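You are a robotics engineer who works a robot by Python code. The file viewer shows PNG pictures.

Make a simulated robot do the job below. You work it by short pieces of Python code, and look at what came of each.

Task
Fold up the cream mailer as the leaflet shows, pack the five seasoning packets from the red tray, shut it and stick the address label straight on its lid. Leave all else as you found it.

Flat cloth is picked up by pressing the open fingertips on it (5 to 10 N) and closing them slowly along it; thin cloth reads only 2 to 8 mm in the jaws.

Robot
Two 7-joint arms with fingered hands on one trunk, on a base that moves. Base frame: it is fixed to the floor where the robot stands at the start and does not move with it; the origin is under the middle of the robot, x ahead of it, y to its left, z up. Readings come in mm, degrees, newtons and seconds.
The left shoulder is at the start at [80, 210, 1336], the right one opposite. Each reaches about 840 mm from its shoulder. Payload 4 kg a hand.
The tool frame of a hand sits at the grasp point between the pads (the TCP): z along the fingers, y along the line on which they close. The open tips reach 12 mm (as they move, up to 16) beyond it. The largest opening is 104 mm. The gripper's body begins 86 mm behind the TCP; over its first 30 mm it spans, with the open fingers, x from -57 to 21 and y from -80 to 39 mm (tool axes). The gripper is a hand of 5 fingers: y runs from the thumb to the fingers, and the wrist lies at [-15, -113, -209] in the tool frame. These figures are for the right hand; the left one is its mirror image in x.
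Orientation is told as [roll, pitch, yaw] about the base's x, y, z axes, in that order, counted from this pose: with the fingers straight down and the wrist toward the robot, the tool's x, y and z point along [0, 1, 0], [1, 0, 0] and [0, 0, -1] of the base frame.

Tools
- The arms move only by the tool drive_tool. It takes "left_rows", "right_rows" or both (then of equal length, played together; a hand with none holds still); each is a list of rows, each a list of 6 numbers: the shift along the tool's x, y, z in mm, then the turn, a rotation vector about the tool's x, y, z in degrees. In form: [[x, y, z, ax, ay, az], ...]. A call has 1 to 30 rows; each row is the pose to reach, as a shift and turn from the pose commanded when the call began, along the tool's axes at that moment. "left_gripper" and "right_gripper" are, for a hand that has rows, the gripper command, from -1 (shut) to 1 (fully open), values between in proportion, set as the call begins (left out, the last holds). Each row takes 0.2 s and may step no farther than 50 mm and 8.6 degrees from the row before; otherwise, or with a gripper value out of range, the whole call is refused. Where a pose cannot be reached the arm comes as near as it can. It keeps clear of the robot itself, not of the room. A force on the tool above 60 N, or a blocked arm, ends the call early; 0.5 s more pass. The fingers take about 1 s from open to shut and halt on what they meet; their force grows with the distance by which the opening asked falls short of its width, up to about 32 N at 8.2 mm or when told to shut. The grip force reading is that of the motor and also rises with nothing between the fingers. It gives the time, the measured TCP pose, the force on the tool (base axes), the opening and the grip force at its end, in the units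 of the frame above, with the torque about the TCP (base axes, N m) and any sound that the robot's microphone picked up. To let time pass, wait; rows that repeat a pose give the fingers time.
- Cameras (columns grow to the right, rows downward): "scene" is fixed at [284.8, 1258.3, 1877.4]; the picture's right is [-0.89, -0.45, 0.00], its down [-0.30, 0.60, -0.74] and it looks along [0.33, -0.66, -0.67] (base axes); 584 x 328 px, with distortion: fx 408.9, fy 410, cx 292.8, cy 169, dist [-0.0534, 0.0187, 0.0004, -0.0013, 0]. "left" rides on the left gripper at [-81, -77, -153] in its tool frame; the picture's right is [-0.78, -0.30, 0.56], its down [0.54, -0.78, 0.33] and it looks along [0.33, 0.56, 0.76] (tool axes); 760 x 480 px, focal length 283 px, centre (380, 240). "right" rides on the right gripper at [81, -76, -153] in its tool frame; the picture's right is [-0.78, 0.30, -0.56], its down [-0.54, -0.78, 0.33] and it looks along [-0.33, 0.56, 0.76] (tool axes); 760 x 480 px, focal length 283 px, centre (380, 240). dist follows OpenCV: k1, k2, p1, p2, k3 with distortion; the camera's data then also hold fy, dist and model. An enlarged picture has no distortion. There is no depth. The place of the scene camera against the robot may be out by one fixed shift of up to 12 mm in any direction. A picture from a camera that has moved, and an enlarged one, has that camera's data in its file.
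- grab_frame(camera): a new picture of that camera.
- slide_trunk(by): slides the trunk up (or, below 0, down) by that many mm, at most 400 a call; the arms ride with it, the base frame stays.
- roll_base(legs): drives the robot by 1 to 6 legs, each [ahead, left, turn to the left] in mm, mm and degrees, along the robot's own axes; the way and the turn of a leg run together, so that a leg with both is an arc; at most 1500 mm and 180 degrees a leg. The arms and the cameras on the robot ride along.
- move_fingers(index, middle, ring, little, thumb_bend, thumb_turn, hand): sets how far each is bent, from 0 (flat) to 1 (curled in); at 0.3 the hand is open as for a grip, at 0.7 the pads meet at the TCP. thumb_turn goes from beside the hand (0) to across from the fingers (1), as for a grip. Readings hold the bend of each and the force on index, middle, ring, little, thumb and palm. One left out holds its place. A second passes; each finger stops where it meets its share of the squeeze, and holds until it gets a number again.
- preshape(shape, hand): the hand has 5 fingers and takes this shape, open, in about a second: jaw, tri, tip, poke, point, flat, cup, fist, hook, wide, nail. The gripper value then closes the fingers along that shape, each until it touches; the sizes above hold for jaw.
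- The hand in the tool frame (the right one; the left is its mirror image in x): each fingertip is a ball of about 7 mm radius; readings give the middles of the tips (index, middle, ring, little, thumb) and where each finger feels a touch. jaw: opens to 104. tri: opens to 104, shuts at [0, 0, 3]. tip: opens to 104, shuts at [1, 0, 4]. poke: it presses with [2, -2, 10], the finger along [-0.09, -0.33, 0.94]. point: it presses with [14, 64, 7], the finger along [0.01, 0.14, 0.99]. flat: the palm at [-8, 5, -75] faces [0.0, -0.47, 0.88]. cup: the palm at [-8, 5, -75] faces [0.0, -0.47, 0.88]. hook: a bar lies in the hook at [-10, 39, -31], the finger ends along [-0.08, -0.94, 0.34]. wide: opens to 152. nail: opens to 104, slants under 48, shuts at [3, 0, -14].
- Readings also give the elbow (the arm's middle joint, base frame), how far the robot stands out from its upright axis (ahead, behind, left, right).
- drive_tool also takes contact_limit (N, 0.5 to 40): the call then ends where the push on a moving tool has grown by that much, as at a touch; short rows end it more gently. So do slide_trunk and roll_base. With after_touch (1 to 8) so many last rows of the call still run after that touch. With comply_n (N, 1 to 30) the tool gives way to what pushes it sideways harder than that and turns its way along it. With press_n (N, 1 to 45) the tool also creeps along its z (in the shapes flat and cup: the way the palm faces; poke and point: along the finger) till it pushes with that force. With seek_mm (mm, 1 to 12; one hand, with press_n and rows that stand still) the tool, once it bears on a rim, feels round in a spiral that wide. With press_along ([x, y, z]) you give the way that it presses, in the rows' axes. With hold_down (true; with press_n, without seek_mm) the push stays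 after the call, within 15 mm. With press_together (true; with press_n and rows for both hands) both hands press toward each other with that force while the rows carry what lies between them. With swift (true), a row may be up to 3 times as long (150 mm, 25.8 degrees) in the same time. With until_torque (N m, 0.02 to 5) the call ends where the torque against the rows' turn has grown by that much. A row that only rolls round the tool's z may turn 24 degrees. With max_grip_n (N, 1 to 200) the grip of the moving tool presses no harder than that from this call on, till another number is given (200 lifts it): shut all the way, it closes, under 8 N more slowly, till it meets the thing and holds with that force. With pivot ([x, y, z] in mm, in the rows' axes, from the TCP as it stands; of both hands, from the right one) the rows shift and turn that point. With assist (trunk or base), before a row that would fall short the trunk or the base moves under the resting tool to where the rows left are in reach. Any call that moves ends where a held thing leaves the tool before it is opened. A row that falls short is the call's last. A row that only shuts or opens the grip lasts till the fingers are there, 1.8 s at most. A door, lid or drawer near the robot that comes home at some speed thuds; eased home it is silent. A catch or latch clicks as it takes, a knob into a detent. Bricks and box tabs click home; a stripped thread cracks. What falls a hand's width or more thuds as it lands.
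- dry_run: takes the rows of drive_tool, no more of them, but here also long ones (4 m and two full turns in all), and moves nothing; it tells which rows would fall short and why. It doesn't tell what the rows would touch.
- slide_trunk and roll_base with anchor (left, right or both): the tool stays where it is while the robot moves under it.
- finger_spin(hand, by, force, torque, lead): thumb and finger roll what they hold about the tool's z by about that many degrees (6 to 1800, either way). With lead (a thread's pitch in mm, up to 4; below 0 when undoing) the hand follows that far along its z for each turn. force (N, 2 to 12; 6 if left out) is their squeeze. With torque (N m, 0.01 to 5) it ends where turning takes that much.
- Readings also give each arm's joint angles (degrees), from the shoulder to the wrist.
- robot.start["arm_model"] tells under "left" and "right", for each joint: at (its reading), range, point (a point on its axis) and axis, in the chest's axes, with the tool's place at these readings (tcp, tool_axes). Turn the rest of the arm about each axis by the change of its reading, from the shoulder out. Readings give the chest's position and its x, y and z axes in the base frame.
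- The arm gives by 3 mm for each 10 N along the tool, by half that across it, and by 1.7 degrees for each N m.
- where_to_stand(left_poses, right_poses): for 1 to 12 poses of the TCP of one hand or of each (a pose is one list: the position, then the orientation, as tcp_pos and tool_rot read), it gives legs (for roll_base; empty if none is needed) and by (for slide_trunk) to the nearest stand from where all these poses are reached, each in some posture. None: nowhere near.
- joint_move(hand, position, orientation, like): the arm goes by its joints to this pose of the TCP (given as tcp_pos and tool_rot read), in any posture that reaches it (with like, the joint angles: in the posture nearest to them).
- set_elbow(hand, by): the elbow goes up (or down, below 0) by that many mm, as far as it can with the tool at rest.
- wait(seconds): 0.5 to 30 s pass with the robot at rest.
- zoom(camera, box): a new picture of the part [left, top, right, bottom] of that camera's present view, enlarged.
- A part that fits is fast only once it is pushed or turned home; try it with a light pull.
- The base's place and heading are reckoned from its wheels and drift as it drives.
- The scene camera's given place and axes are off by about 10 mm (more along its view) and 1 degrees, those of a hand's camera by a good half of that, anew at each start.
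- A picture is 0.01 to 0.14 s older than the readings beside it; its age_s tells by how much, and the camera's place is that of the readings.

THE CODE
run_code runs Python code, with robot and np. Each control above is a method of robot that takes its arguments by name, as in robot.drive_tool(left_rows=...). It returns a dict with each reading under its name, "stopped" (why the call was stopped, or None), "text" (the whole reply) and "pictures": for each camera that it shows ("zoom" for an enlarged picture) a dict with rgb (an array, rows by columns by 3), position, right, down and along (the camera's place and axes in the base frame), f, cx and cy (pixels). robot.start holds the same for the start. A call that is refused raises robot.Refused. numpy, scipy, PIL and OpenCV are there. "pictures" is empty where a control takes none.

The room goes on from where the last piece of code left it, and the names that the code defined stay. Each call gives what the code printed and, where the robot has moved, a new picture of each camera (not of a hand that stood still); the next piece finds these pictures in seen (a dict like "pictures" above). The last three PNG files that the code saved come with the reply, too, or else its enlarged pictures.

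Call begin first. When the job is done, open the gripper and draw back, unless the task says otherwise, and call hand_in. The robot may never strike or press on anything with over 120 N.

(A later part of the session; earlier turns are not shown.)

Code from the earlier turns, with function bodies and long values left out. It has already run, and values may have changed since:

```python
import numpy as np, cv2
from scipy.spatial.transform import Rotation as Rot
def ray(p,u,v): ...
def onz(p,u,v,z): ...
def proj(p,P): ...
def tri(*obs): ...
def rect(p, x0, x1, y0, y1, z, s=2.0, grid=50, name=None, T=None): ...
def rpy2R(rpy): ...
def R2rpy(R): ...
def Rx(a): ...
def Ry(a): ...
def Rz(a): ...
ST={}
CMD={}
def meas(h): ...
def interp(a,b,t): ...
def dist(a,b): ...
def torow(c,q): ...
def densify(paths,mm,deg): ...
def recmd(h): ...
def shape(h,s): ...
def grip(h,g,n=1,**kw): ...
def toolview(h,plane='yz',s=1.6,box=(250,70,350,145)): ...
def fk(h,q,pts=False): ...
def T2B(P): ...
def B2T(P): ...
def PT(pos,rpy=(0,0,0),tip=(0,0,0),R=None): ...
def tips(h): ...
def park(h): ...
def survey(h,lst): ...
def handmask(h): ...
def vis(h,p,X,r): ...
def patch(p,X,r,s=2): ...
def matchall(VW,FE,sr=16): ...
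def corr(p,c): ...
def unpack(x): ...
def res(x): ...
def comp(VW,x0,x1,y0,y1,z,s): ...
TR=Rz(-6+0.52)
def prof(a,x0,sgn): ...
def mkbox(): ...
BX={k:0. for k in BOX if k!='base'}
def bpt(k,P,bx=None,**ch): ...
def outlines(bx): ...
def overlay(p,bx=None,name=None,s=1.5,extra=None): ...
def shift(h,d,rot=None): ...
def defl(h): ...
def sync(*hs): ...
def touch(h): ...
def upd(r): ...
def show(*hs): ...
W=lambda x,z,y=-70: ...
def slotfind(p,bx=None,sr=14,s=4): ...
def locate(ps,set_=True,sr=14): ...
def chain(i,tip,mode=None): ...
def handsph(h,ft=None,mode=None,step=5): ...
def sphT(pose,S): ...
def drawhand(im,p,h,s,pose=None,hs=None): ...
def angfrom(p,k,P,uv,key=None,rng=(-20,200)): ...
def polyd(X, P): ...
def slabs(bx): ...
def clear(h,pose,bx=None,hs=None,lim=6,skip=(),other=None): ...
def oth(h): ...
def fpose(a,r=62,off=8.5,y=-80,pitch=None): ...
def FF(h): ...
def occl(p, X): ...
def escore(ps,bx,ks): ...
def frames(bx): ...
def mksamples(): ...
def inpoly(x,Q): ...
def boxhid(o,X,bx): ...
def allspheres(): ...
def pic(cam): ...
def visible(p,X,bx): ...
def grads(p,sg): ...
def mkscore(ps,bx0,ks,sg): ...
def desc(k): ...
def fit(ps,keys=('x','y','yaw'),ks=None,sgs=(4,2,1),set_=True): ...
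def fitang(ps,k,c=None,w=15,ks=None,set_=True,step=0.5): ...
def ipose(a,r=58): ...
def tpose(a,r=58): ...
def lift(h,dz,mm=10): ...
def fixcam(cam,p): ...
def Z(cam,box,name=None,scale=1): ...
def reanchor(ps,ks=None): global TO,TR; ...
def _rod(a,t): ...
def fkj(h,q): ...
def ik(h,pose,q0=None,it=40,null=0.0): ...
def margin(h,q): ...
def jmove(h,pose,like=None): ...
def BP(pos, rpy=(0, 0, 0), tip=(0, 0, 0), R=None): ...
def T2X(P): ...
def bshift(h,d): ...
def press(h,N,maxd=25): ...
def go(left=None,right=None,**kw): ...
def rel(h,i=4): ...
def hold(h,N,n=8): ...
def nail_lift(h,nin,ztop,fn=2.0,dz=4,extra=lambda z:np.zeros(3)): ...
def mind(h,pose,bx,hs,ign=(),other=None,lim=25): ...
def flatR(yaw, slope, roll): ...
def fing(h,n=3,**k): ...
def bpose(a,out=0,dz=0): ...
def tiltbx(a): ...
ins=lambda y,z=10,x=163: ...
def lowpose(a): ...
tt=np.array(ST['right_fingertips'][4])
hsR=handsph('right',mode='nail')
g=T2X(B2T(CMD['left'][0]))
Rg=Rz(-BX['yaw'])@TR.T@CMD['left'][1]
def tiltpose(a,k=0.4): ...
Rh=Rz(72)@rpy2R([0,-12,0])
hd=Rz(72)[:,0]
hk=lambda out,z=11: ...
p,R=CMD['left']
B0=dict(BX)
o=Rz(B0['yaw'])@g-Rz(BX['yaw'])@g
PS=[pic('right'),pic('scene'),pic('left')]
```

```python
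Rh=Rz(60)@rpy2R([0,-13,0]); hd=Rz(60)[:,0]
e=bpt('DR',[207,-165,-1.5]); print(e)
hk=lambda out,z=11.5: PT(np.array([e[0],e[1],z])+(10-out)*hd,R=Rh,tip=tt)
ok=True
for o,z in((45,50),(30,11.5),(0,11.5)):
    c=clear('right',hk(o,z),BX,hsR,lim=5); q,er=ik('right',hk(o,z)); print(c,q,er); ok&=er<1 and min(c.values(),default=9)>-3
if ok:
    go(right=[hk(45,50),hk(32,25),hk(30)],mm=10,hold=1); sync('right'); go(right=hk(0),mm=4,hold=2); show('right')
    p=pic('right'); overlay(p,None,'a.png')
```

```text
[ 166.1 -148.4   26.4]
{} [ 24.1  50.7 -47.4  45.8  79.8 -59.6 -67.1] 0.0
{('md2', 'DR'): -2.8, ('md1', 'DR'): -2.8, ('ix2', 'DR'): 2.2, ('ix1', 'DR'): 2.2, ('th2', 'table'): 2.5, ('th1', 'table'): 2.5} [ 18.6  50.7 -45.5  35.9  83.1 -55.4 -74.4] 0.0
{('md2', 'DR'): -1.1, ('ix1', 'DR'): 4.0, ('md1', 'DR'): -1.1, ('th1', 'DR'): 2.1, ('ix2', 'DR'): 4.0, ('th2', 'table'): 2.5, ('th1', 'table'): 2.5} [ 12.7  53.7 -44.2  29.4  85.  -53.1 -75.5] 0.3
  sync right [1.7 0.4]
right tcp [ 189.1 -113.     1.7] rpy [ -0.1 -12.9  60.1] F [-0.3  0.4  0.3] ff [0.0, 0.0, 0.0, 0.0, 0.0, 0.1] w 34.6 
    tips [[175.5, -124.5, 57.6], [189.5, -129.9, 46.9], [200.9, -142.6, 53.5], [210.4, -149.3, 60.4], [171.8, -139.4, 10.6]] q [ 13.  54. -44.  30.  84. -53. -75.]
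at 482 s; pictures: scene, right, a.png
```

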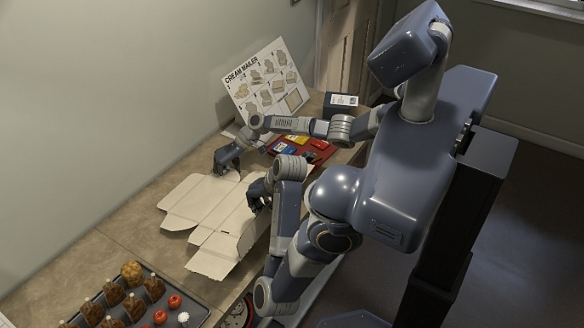

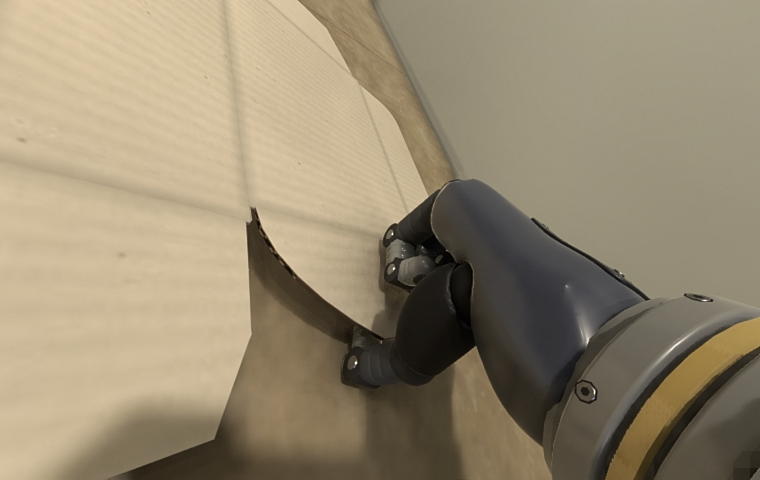

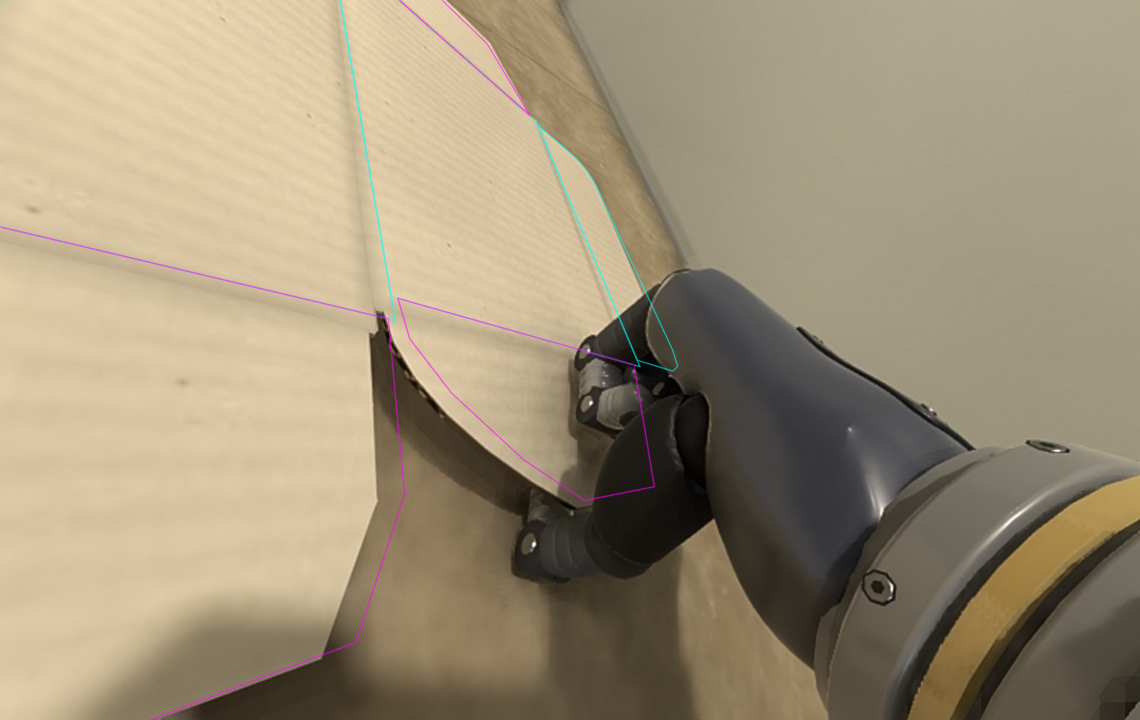

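```python
BX.update(B0); p0,R0_=CMD['left']
path=[]
for a in np.arange(12,-0.1,-1.5):
    pp=tiltpose(a)[0]; Rr_=TR@Rz(3.9)@Ry(-(13.5-a)*0.55)@Rz(-3.9)@TR.T@R0_; path.append((pp+TR@[1.5*(13.5-a)/13.5,0,0],Rr_))
go(left=path,mm=8,hold=2); show()
grip('left',-0.3,1,hold=5,max_grip_n=200); lift('left',60,12)
BX.update(yaw=3.,x=-55,y=2,z=4,tilt=-3,B=0); PS=[pic('right'),pic('scene'),pic('left')]; fit(PS,('x','y','yaw','z','tilt'),sgs=(8,4,2,1))
overlay(PS[0],None,'a.png'); overlay(PS[1],None,'b.png',2);
```

```text
left tcp [-128.2   20.1   49.1] rpy [ 1.4 -1.8 -8.6] F [0.  0.1 0.7] ff [7.4, 2.2, 0.5, 0.0, 10.1, 0.0] w 0.0 
    tips [[-123.6, 12.8, 45.0], [-125.0, 31.6, 46.8], [-124.1, 47.1, 50.5], [-121.4, 62.4, 61.8], [-136.5, 22.0, 45.4]] q [ 30. -26. -56. 122. -29. -67.   9.]
    touch 0 T [-128.6   12.3   44.7] rel tip(tool) [-1.2 -4.9  0.1]
    touch 1 T [-130.5   30.7   46.2] rel tip(tool) [-1.7 -5.3  0.4]
    touch 2 T [-130.3   47.    50.4] rel tip(tool) [-1.  -6.2 -0.1]
    touch 4 T [-131.6   21.1   45.4] rel tip(tool) [-0.2  5.   0.2]
right tcp [ 188.9 -113.3    1.4] rpy [ -0.1 -12.9  60.1] F [-0.2  0.3 -0.5] ff [0.0, 0.0, 0.1, 0.1, 0.5, 0.0] w 34.3 
    tips [[175.3, -124.7, 57.3], [189.3, -130.1, 46.6], [200.7, -142.8, 53.2], [210.2, -149.5, 60.1], [171.7, -139.6, 10.3]] q [ 13.  54. -44.  30.  84. -53. -76.]
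    touch 4 T [ 167.5 -148.6   17.6] rel tip(tool) [-0.9 -8.  -9.3]
fit {'x': -52.2, 'y': 0.4, 'yaw': 3.7, 'z': 1.2, 'tilt': -3.1} score 0.57 n 1124
at 490 s; pictures: scene, left, a.png, b.png
```

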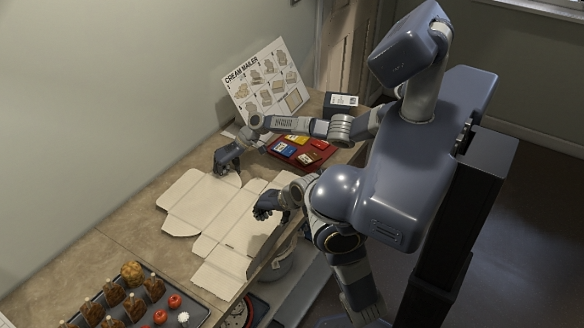

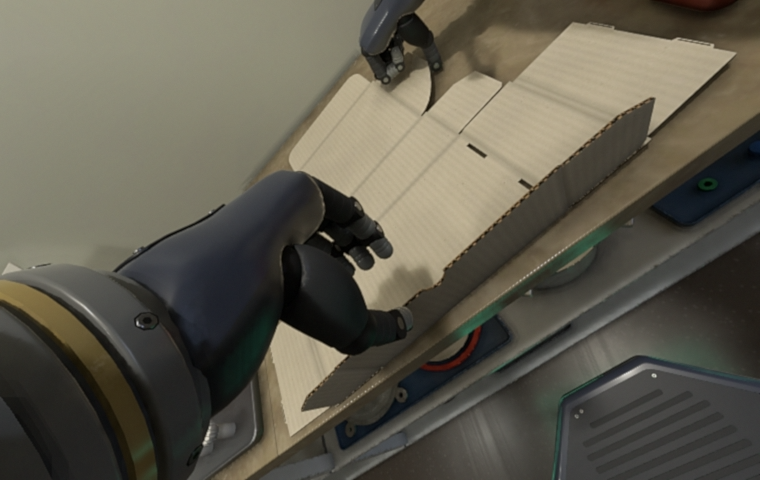

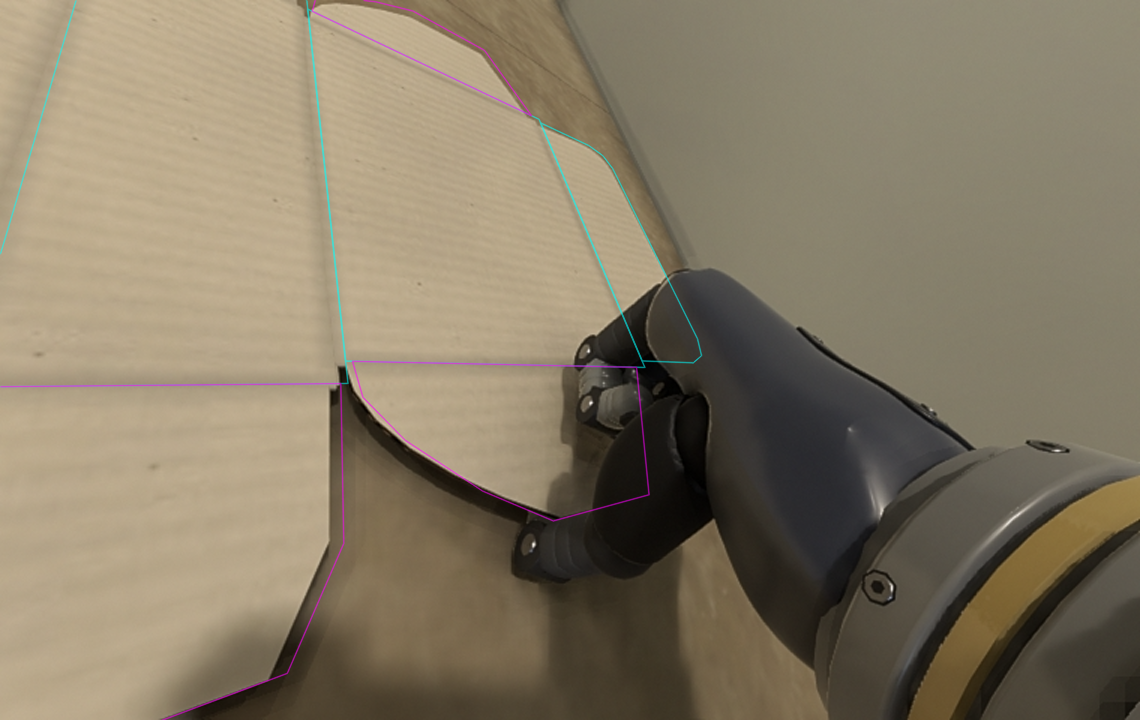

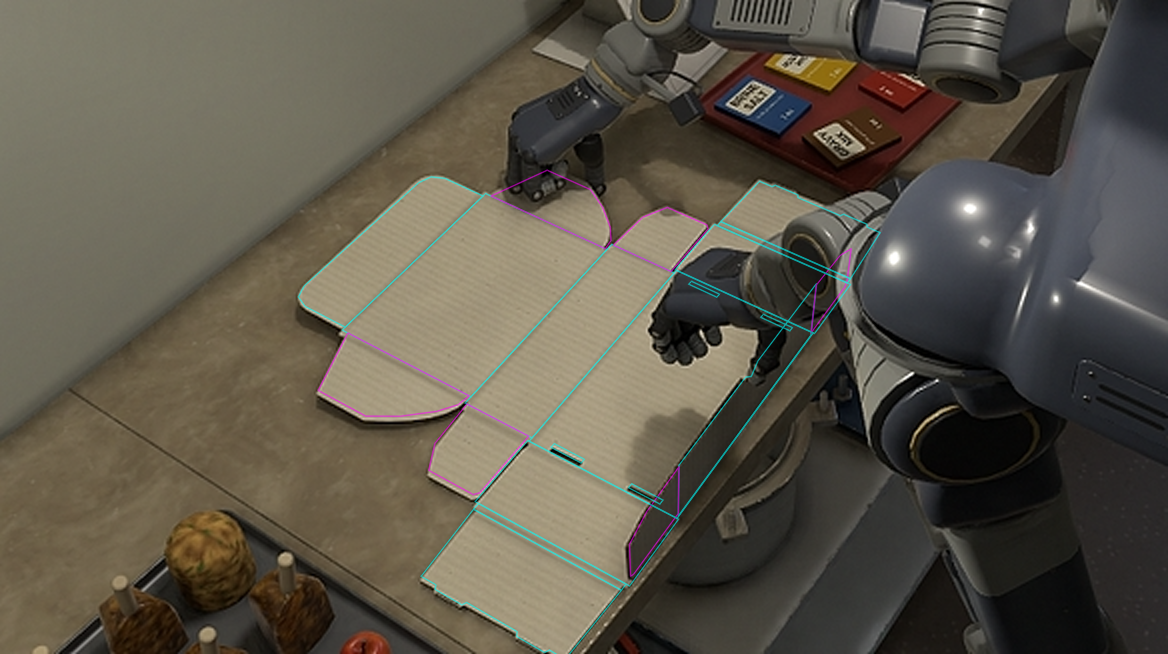

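```python
BX.update(z=0,tilt=0,B=3,DR=8)
go(left=PT([-90,60,130],[0,0,-35]),mm=20); shape('left','wide'); upd(robot.wait(seconds=.5)); ft=np.array(ST['left_fingertips']); mid=(ft[0]+ft[4])/2; hsL=handsph('left'); print(ft)
Rl=Ry(-6)@rpy2R([0,0,-82]); hl=BP([-24,0,9],R=Rl,tip=mid); print(ik('left',hl,null=1))
go(left=[BP([-24,10,105],R=Rl,tip=mid),BP([-24,0,40],R=Rl,tip=mid),BP([-24,0,18],R=Rl,tip=mid)],mm=15,hold=1)
hold('left',15,14); show()
PS=[pic('right'),pic('scene'),pic('left')]; fit(PS,('x','y','yaw'),ks=['base','SL','IL','SR','IR','F']); fit(PS,('B','DR'),ks=desc('B'))
hp0=CMD['right']
def hookpose(a,lag=0.9):
    c=T2B(bpt('base',[74,0,-.75])); ax=TR@Rz(BX['yaw'])@np.array([0,-1,0.]); Ra=Rot.from_rotvec(ax*np.radians(a)).as_matrix(); Rb=Rot.from_rotvec(ax*np.radians(a*lag)).as_matrix()
    t=hp0[0]+hp0[1]@tt; t=c+Ra@(t-c)-ax*min(a,25)*0.2; R=Rb@hp0[1]; return (t-R@tt,R)
q=None
for a in(10,20,30,40,50,60,70):
    q,er=ik('right',hookpose(a),q); print(a,q.round(),er,clear('right',hookpose(a),dict(BX,B=3+a-min(a*.5,15),lid=min(a*.3,10),DR=8+min(a*.6,20)),hsR,lim=4,other=oth('right')))
```

```text
[[ -6.4  82.5 -13.3]
 [ 11.1  83.9 -14.1]
 [ 28.3  83.2 -16.8]
 [ 44.9  75.7 -36.5]
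 [ -1.  -82.6 -16.3]]
(array([ 50.2,  13.5, -73.8,  96.5,  40.2, -72.7, -56. ]), 0.0)
hold left [-1.1  0.3 12.3] [0.6, 5.7, 0.0, 0.1, 8.3, 0.0]
left tcp [-69.4  -1.3  -7.7] rpy [  5.9  -0.9 -77.8] F [-1.1  0.3 12.3] ff [0.6, 5.7, 0.0, 0.1, 8.3, 0.0] w 152.0 
    tips [[-59.3, -82.0, 6.8], [-42.2, -81.1, 8.8], [-26.1, -76.7, 13.2], [-12.6, -66.9, 35.3], [-89.3, 80.4, 6.7]] q [ 51.  14. -75.  96.  40. -72. -56.]
    touch 0 T [-59.9 -83.1   0.8] rel tip(tool) [-1.4  0.9  5.9]
    touch 1 T [-44.9 -86.3   1.7] rel tip(tool) [-4.4  4.4  6.7]
    touch 4 T [-89.2  80.1   1.1] rel tip(tool) [-0.5  0.2  5.6]
right tcp [ 188.2 -113.1    0.9] rpy [ -0.1 -13.   60.1] F [ 0.1  0.1 -0.9] ff [0.0, 0.1, 0.1, 0.0, 0.9, 0.0] w 34.6 
    tips [[174.6, -124.6, 56.7], [188.5, -130.1, 46.1], [199.9, -142.8, 52.7], [209.4, -149.5, 59.6], [170.9, -139.5, 9.7]] q [ 13.  54. -44.  30.  85. -53. -76.]
    touch 4 T [ 168.7 -143.2   16.3] rel tip(tool) [ 0.1 -2.7 -7.4]
fit {'x': -52.8, 'y': 2.0, 'yaw': 3.4} score 0.64 n 400
fit {'B': 5.3, 'DR': -4.3} score 0.69 n 362
10 [ 19.  48. -46.  45.  81. -49. -75.] 0.0 {('th2', 'DR'): -7.5, ('th1', 'DR'): 0.4}
20 [ 25.  42. -47.  58.  78. -45. -76.] 0.1 {('th2', 'DR'): -8.3, ('th1', 'DR'): 0.5}
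30 [ 30.  35. -48.  68.  76. -42. -81.] 0.1 {('th2', 'DR'): -5.8, ('th1', 'DR'): 2.1}
40 [ 34.  28. -48.  76.  77. -40. -90.] 0.1 {('th2', 'DR'): -8.5, ('th1', 'DR'): 2.3}
50 [  39.   21.  -47.   83.   81.  -39. -103.] 0.2 {('th2', 'DR'): -8.4, ('th1', 'DR'): 2.3}
60 [  43.   13.  -46.   88.   88.  -41. -120.] 0.2 {('th2', 'DR'): -8.3, ('th1', 'DR'): 2.3}
70 [  46.    4.  -44.   91.   96.  -46. -138.] 0.1 {('th2', 'DR'): -8.2, ('th1', 'DR'): 2.4}
at 499 s; pictures: scene, left, 509_zoom.png
```

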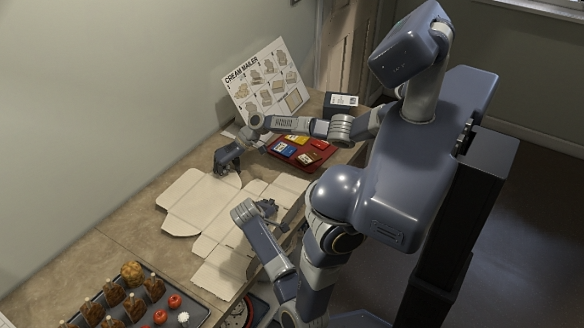

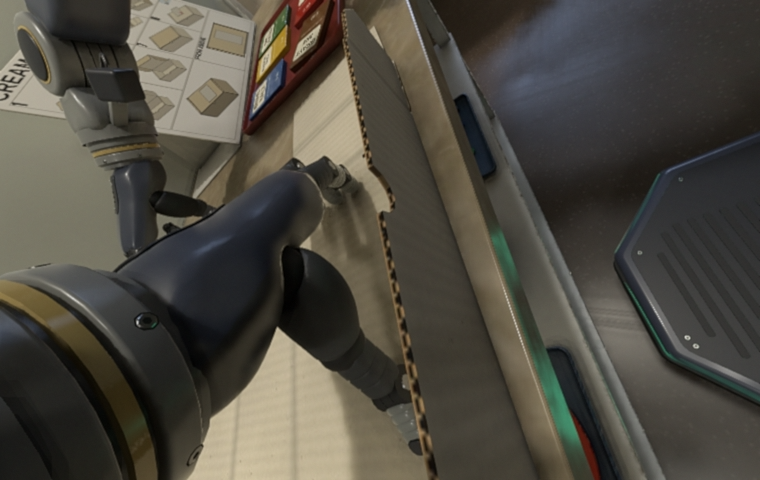

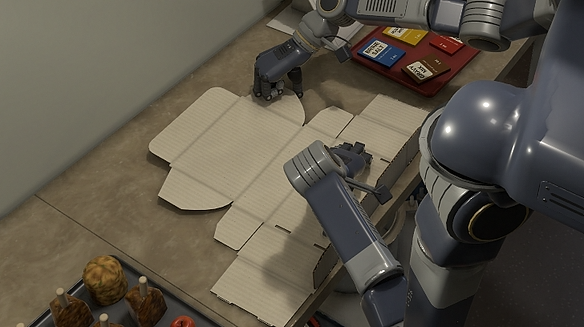

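```python
for a in(10,20,30):
    go(right=[hookpose(a-5),hookpose(a)],mm=6,deg=3,hold=2); print(a,FF('right'),ST['right_finger forces'],rel('right'),FF('left'))
    if ST['right_finger forces'][4]<0.3: break
PS=[pic('right'),pic('scene')]; BX.update(B=25,lid=4,DR=12); fit(PS,('B','lid','DR'),ks=desc('B'),sgs=(10,5,2,1)); overlay(PS[0],None,'a.png'); overlay(PS[1],None,'b.png',2);
```

```text
10 [ 0.7 -0.6 -1.7] [0.1, 0.0, 0.1, 0.1, 2.1, 0.0] [ 0.6  1.9 -4.9] [-1.6  0.8 14.3]
20 [ 0.1 -1.6 -2.4] [0.0, 0.1, 0.0, 0.0, 2.4, 0.0] [ 1.7  2.8 -6.9] [-0.8 -0.2 14.4]
30 [ 0.6 -0.6 -2.4] [0.1, 0.0, 0.0, 0.0, 2.3, 0.1] [ 2.8  4.7 -6. ] [-0.9  0.1 14.1]
fit {'B': 25.0, 'lid': 6.6, 'DR': 20.9} score 0.71 n 383
at 504 s; pictures: scene, right, a.png, b.png
```

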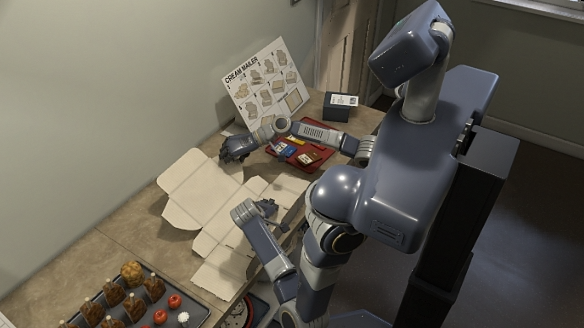

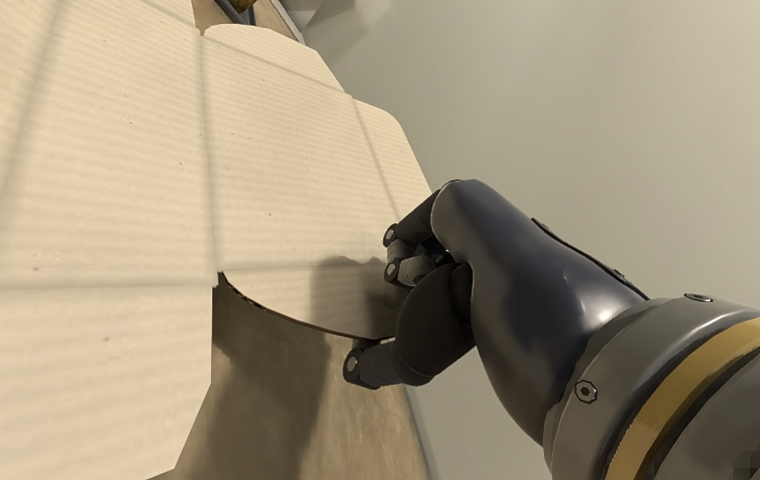

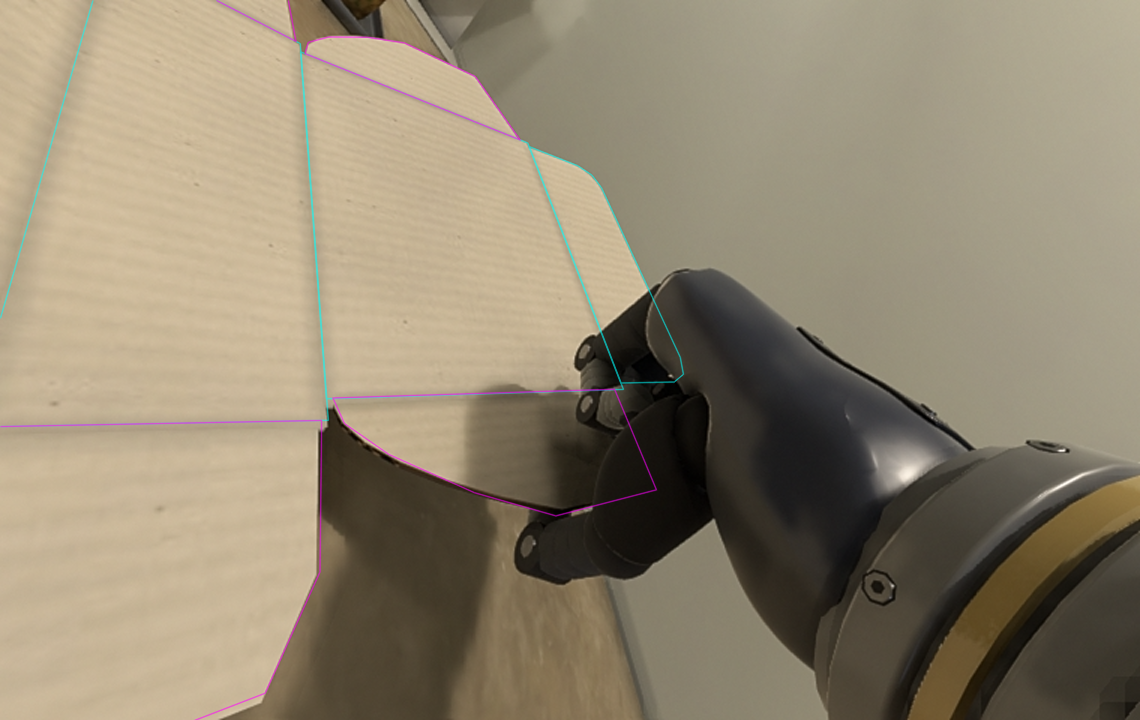

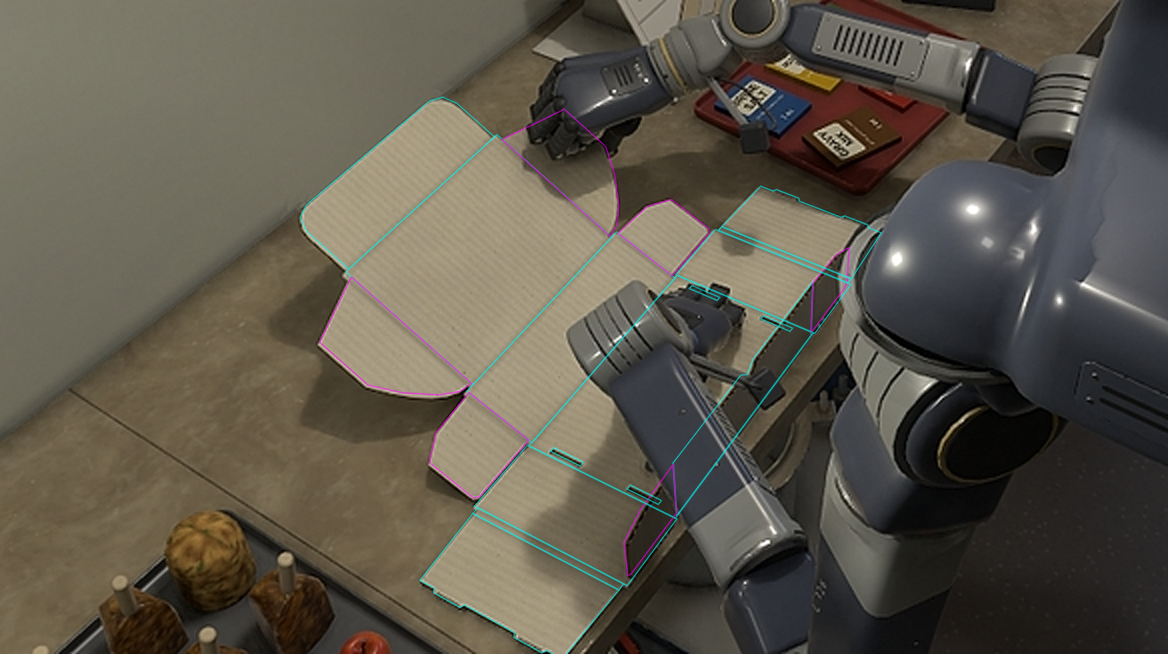

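```python
for a in(40,50,60,72):
    go(right=[hookpose(a-5),hookpose(a)],mm=6,deg=3,hold=1); print(a,FF('right'),ST['right_finger forces'],rel('right'),FF('left'))
    if ST['right_finger forces'][4]<0.3: break
upd(robot.wait(seconds=4))
PS=[pic('right'),pic('scene')]; BX.update(B=a-5,lid=7,DR=25); fit(PS,('B','lid','DR'),ks=desc('B'),sgs=(10,5,2,1));  overlay(PS[1],None,'a.png',2)
for a in(60,50,40,30):
    go(right=[hookpose(a+5),hookpose(a)],mm=8,deg=4,hold=1); print(a,FF('right'),ST['right_finger forces'])
    if ST['right_finger forces'][4]<0.2: break
PS=[pic('right'),pic('scene')]; BX.update(B=a+3,lid=2,DR=8); fit(PS,('B','lid','DR'),ks=desc('B'),sgs=(10,5,2,1));  overlay(PS[1],None,'b.png',2);
```

```text
40 [ 0.5 -0.9 -2.1] [0.0, 0.1, 0.0, 0.0, 2.4, 0.0] [ 2.   4.3 -5.8] [-1.9  0.  13.6]
50 [ 2.   0.5 -0.4] [0.1, 0.1, 0.0, 0.1, 1.9, 0.0] [ 2.6  4.7 -4.7] [-0.9 -0.2 14.9]
60 [ 1.7 -0.9 -2.1] [0.0, 0.0, 0.1, 0.0, 1.9, 0.1] [ 1.7  5.4 -4.6] [-1.1 -1.4 14.6]
72 [ 1.8 -0.7 -0.2] [0.0, 0.0, 0.0, 0.2, 1.8, 0.0] [ 2.7  5.4 -4.4] [-1.8 -1.4 14.5]
fit {'B': 58.5, 'lid': 8.7, 'DR': 39.4} score 0.54 n 377
60 [ 1.  -0.5  0. ] [0.0, 0.1, 0.0, 0.0, 1.5, 0.1]
50 [ 0.6 -1.1 -0.9] [0.0, 0.0, 0.0, 0.0, 1.3, 0.1]
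40 [-0.2 -0.1 -0.2] [0.0, 0.0, 0.1, 0.0, 0.2, 0.0]
30 [-0.   1.2 -0.3] [0.0, 0.0, 0.0, 0.0, 0.1, 0.1]
fit {'B': 32.7, 'lid': -1.0, 'DR': 23.2} score 0.72 n 377
at 521 s; pictures: scene, a.png, b.png
```

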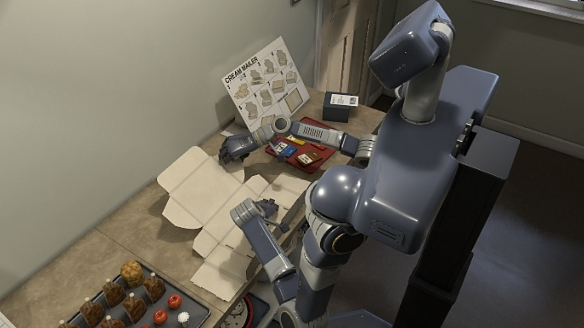

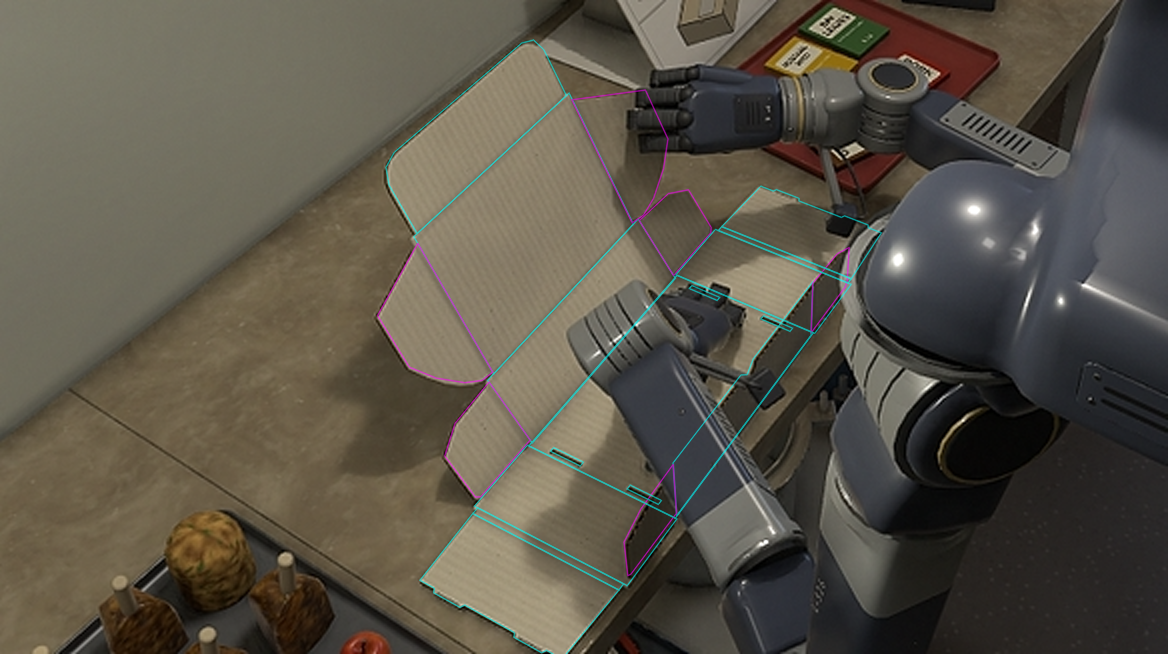

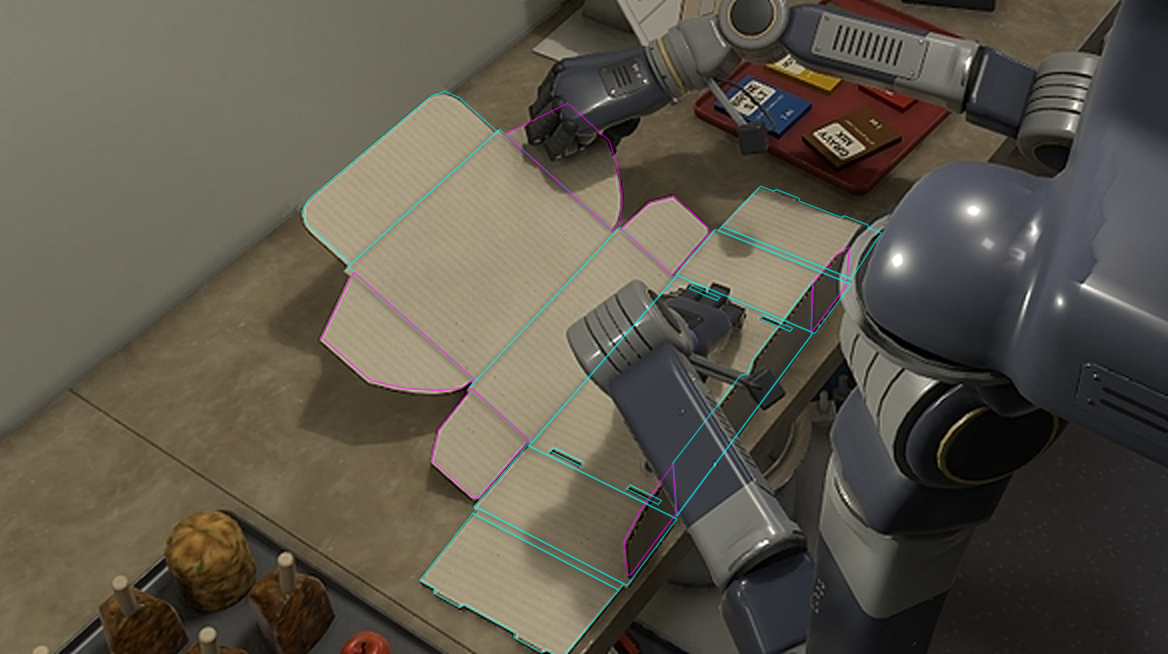

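```python
go(right=bshift('right',[0,-45,0]),mm=8); go(right=bshift('right',[-20,-30,40]),mm=15)
def longindex(h):
    shape(h,'poke'); upd(robot.wait(seconds=.5)); fing(h,5,index=0.0); return np.array(ST[h+'_fingertips'][0]),handsph(h)
it,hsP=longindex('right')
PS=[pic('right'),pic('scene'),pic('left')]; fit(PS,('x','y','yaw','B','lid','DR'))
def bpose(a,out=0,back=0):
    A=[30,50,70,90,115]; f=lambda v:np.interp(a,A,v)
    yaw=f([82,84,86,86,86]); R=flatR(yaw,f([30,26,22,22,22]),f([0,10,15,15,10]))
    tp=bpt('B',[f([138,135,133,132,132]),-100,-9-back],B=a,lid=0)-out*Rz(BX['yaw']+yaw)[:,0]
    return PT(tp,R=Rz(BX['yaw'])@R,tip=it)
q=None; ot=oth('right')
for o,b in((100,10),(70,10),(40,10),(20,10)):
    q,e=ik('right',bpose(33,o,b),q); print(o,q.round(),e,clear('right',bpose(33,o,b),BX,hsP,lim=4,other=ot))
for a in(33,45,60,75,90,100,110):
    q,e=ik('right',bpose(a),q); print(a,q.round(),e,clear('right',bpose(a),dict(BX,B=a,eBR=10),hsP,lim=2,other=ot))
for a in(100,105,110,115): print(a,{k:v for k,v in clear('left',meas('left'),dict(BX,B=a),lim=10).items() if k[1] not in('base','table')})
```

```text
fing 4 [[12.3, 96.6, -24.0], [-8.8, -3.7, -46.9], [-25.2, -7.0, -55.6], [-37.0, -8.1, -62.1], [5.7, -2.9, -41.0]]
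fit {'x': -53.8, 'y': 2.0, 'yaw': 3.3, 'B': 30.1, 'lid': -1.4, 'DR': 23.2} score 0.64 n 1065
100 [  32.   56.  -53.   28.   86.  -83. -103.] 0.0 {('th2', 'table'): 2.0, ('th1', 'table'): 2.0, ('th2', 'tray'): -9.0, ('th1', 'tray'): -9.6}
70 [ 31.  54. -53.  32.  85. -81. -98.] 0.0 {('ix2', 'eBR'): -2.6, ('ix1', 'eBR'): 0.5, ('th2', 'table'): 2.0, ('th1', 'table'): 2.0}
40 [ 29.  53. -54.  35.  85. -79. -95.] 0.0 {('ix2', 'eBR'): -7.6, ('ix1', 'eBR'): -7.6, ('th2', 'table'): 2.0, ('th1', 'table'): 2.0}
20 [ 27.  53. -54.  36.  85. -77. -93.] 0.0 {('ix2', 'eBR'): -6.2, ('ix1', 'eBR'): -8.1, ('ix0', 'eBR'): 1.3, ('th2', 'table'): 2.0, ('th1', 'table'): 2.0}
33 [ 27.  51. -55.  41.  84. -77. -88.] 0.0 {('ix2', 'B'): -6.7, ('ix1', 'B'): -1.9, ('ix2', 'lid'): -0.4, ('ix2', 'eBR'): -8.2, ('ix1', 'eBR'): -7.2, ('ix2', 'DR'): -1.3, ('ix1', 'DR'): -1.3}
45 [ 28.  51. -54.  41.  86. -80. -85.] 0.0 {('ix2', 'B'): -5.7, ('ix1', 'B'): -1.9, ('ix2', 'lid'): 0.7, ('ix2', 'eBR'): -8.1, ('ix1', 'eBR'): -8.1, ('ix0', 'eBR'): 0.7, ('ix2', 'DR'): -0.3, ('ix1', 'DR'): -0.3}
60 [ 29.  51. -53.  41.  88. -84. -83.] 0.0 {('ix2', 'B'): -3.7, ('ix1', 'B'): -0.9, ('ix2', 'eBR'): -4.9, ('ix1', 'eBR'): -5.0, ('ix0', 'eBR'): 0.6}
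75 [ 31.  49. -53.  43.  89. -86. -82.] 0.0 {('ix2', 'B'): -1.7, ('ix1', 'B'): 0.8, ('ix2', 'eBR'): -2.0, ('ix1', 'eBR'): -2.0}
90 [ 34.  46. -54.  49.  87. -87. -79.] 0.0 {('ix2', 'B'): -0.2, ('ix2', 'eBR'): -0.2, ('ix1', 'eBR'): 0.3}
100 [ 37.  45. -55.  53.  86. -87. -79.] 0.0 {('ix2', 'B'): 0.5, ('ix2', 'eBR'): 0.8, ('ix1', 'eBR'): 1.9}
110 [ 39.  43. -56.  56.  85. -87. -80.] 0.0 {('ix2', 'B'): 0.5, ('ix2', 'eBR'): 1.5}
100 {}
105 {}
110 {('wrist', 'lid'): -2.3, ('flange', 'lid'): 7.0, ('palm', 'lid'): 7.8, ('wrist', 'tuck'): -2.0, ('wrist', 'DL'): -0.7}
115 {('lt2', 'B'): 7.9, ('lt0', 'B'): 5.1, ('lt1', 'B'): 5.2, ('lt0', 'lid'): 2.2, ('lt1', 'lid'): 5.2, ('flange', 'lid'): -6.1, ('palm', 'lid'): -0.7, ('wrist', 'lid'): -19.3, ('wrist', 'tuck'): -20.1, ('wrist', 'DL'): -17.7}
at 533 s; pictures: scene, right, 542_zoom.png
```

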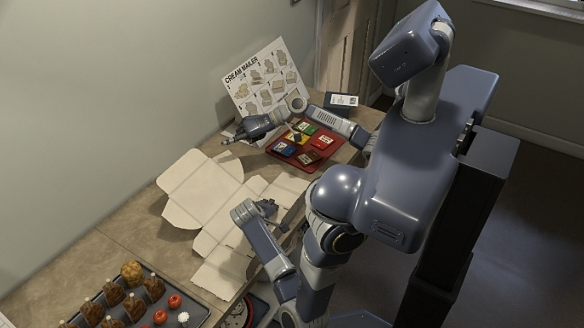

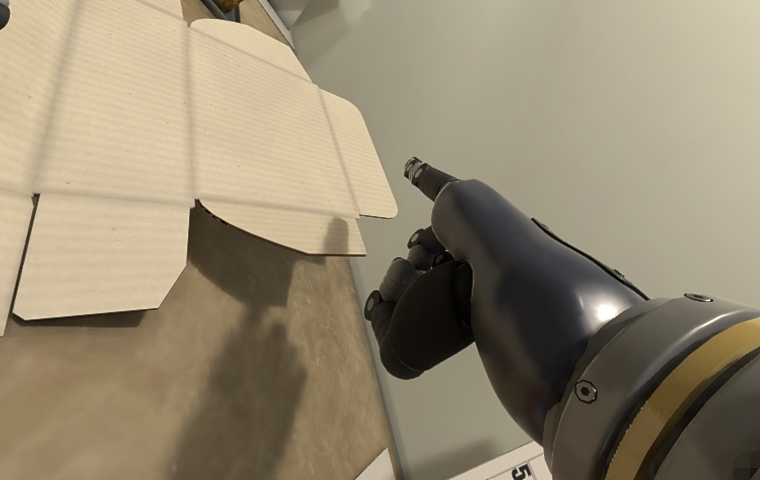

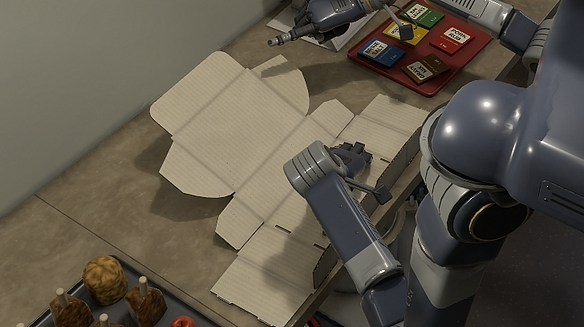

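```python
R_=flatR(86,32,0); fd=Rz(86)@Ry(32)[:,0]
ap=lambda s:BP(np.array([148,-102,24])-s*fd,R=R_,tip=it)
ok=True
for s in(130,90,60,30,0):
    c=clear('right',ap(s),BX,hsP,lim=6,other=ot); print(s,c,ik('right',ap(s))); ok&=min(c.values(),default=9)>-4
if ok:
    go(right=ap(130),mm=20,hold=1); sync('right'); go(right=ap(0),mm=10,hold=1); print(FF('right'))
    for a in(45,60,75,90):
        go(right=[bpose(a-7),bpose(a)],mm=6,deg=3,hold=2); print(a,FF('right'),ST['right_finger forces'],rel('right',0),FF('left'))
    PS=[pic('right'),pic('scene')]; BX.update(B=85,lid=0,eBR=5); fit(PS,('B','lid','DR','eBR'),ks=desc('B'),sgs=(10,5,2,1)); overlay(PS[0],None,'a.png'); overlay(PS[1],None,'b.png',2)
```

```text
130 {} (array([  30.7,   65.1,  -53.2,   28.5,   86.5,  -90.3, -100.1]), 0.0)
90 {} (array([ 28.4,  62.1, -53.7,  30.7,  85.9, -86.5, -97.9]), 0.2)
60 {} (array([ 26.1,  60.2, -54. ,  31.1,  85.6, -83.5, -96.7]), 0.2)
30 {('ix2', 'DR'): 1.9, ('ix1', 'DR'): 3.4} (array([ 23.3,  58.8, -54.1,  30.4,  85.5, -80.6, -96.1]), 0.0)
0 {('ix2', 'B'): 4.4, ('ix1', 'B'): 5.5, ('ix2', 'lid'): 5.0, ('ix2', 'eBR'): 5.4, ('ix1', 'eBR'): 5.4, ('ix2', 'DR'): 2.5, ('ix1', 'DR'): -1.4, ('ix0', 'DR'): -1.4} (array([ 20. ,  57.6, -54. ,  28.9,  85.7, -77.5, -95.8]), 0.0)
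  sync right [2.  0.4]
[-0.2  1.2 -0.7]
45 [ 2.5 -0.5 -0.5] [4.0, 0.1, 0.0, 0.0, 0.0, 0.0] [  5.7  -9.9 -16.2] [-1.1  1.4 14.9]
60 [ 3.  -2.8 -1.6] [1.9, 0.0, 0.0, 0.0, 0.0, 0.1] [  9.4  -8.5 -13.4] [-1.3  1.6 14.2]
75 [ 3.7 -0.4  1.4] [4.0, 0.0, 0.1, 0.0, 0.0, 0.0] [  4.9 -14.2 -12.1] [-1.2  1.6 14.6]
90 [2.5 0.7 0.9] [2.0, 0.1, 0.0, 0.0, 0.0, 0.0] [  9.2 -15.1 -19.3] [-1.6  0.3 14.2]
fit {'B': 84.3, 'lid': 0.3, 'DR': 25.3, 'eBR': 6.5} score 0.58 n 383
at 548 s; pictures: scene, right, a.png, b.png
```

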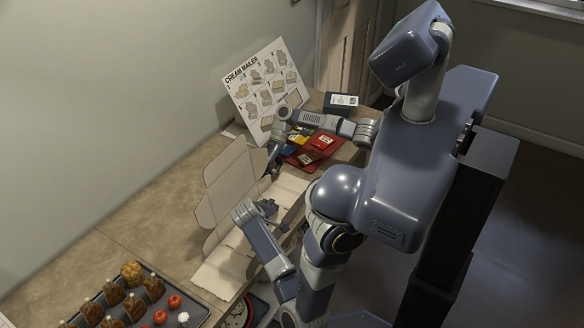

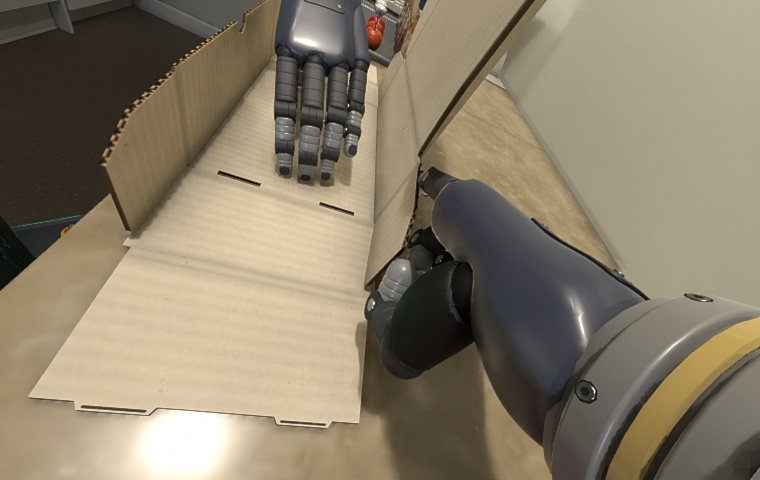

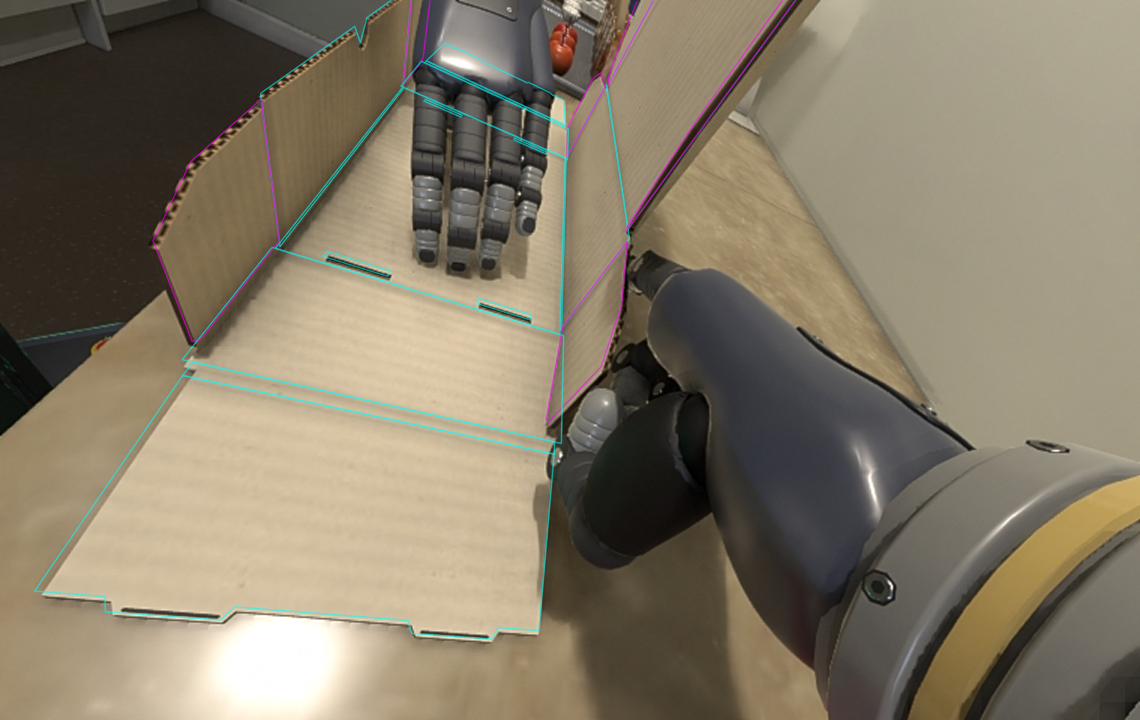

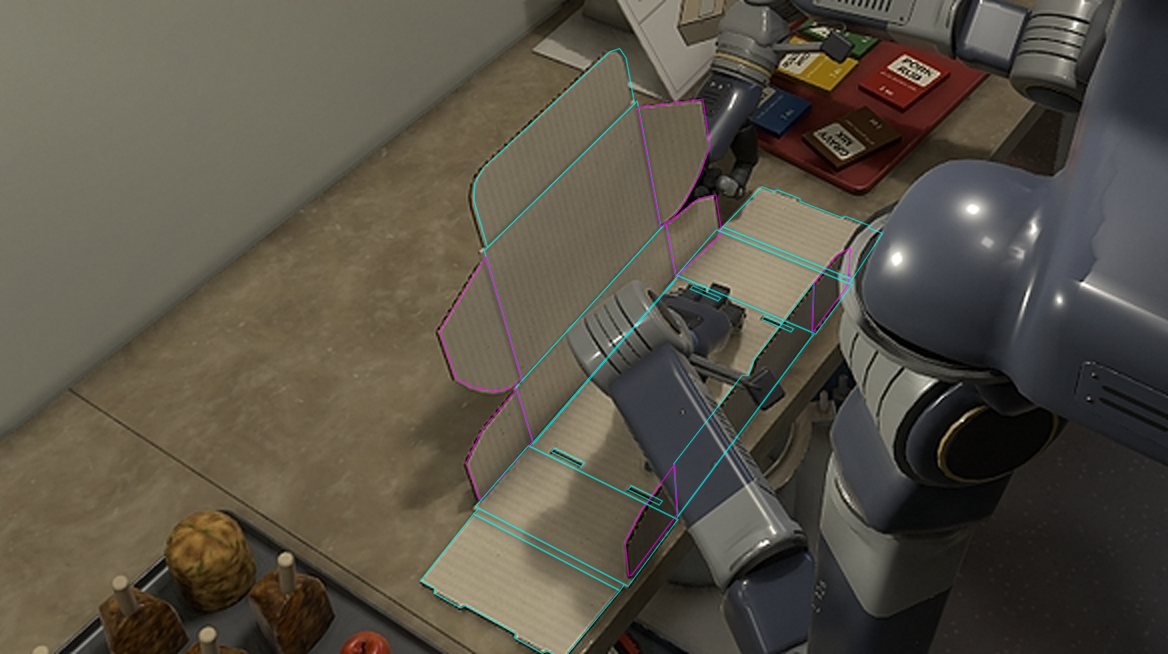

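```python
go(right=[bpose(a) for a in(97,104,112)],mm=5,deg=3,hold=2); print(FF('right'),ST['right_finger forces'],FF('left'),ST['left_finger forces'])
PS=[pic('right'),pic('scene')]; BX.update(B=106); fit(PS,('B','lid','eBR'),ks=desc('B'),sgs=(8,4,2,1))
for i in range(3): upd(robot.wait(seconds=8)); print(FF('right'),ST['right_finger forces'][0])
PS=[pic('right'),pic('scene')]; fit(PS,('B','lid','eBR'),ks=desc('B'),sgs=(4,2,1)); overlay(PS[1],None,'a.png',2)
go(right=[bpose(a) for a in(104,96,88,80,72)],mm=5,deg=3,hold=3); print(FF('right'),ST['right_finger forces'][0])
PS=[pic('right'),pic('scene'),pic('left')]; BX.update(B=88); fit(PS,('B','lid','eBR'),ks=desc('B'),sgs=(10,5,2,1)); fit(PS,('x','y','yaw','B')); overlay(PS[1],None,'b.png',2);
```

```text
[3.7 0.5 1.1] [2.0, 0.1, 0.1, 0.0, 0.0, 0.0] [-1.3  0.8 14.6] [0.0, 6.5, 0.0, 0.0, 7.7, 0.1]
fit {'B': 119.0, 'lid': 1.8, 'eBR': 0.4} score 0.47 n 275
[2.1 0.2 0.6] 1.7
[1.7 0.1 0.5] 1.6
[1.7 0.1 0.4] 1.0
fit {'B': 118.3, 'lid': 1.6, 'eBR': 1.0} score 0.48 n 262
[ 0.   0.1 -0.5] 0.0
fit {'B': 87.0, 'lid': -1.1, 'eBR': 3.0} score 0.57 n 462
fit {'x': -54.5, 'y': 1.6, 'yaw': 2.9, 'B': 86.4} score 0.58 n 1218
at 577 s; pictures: scene, right, a.png, b.png
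```

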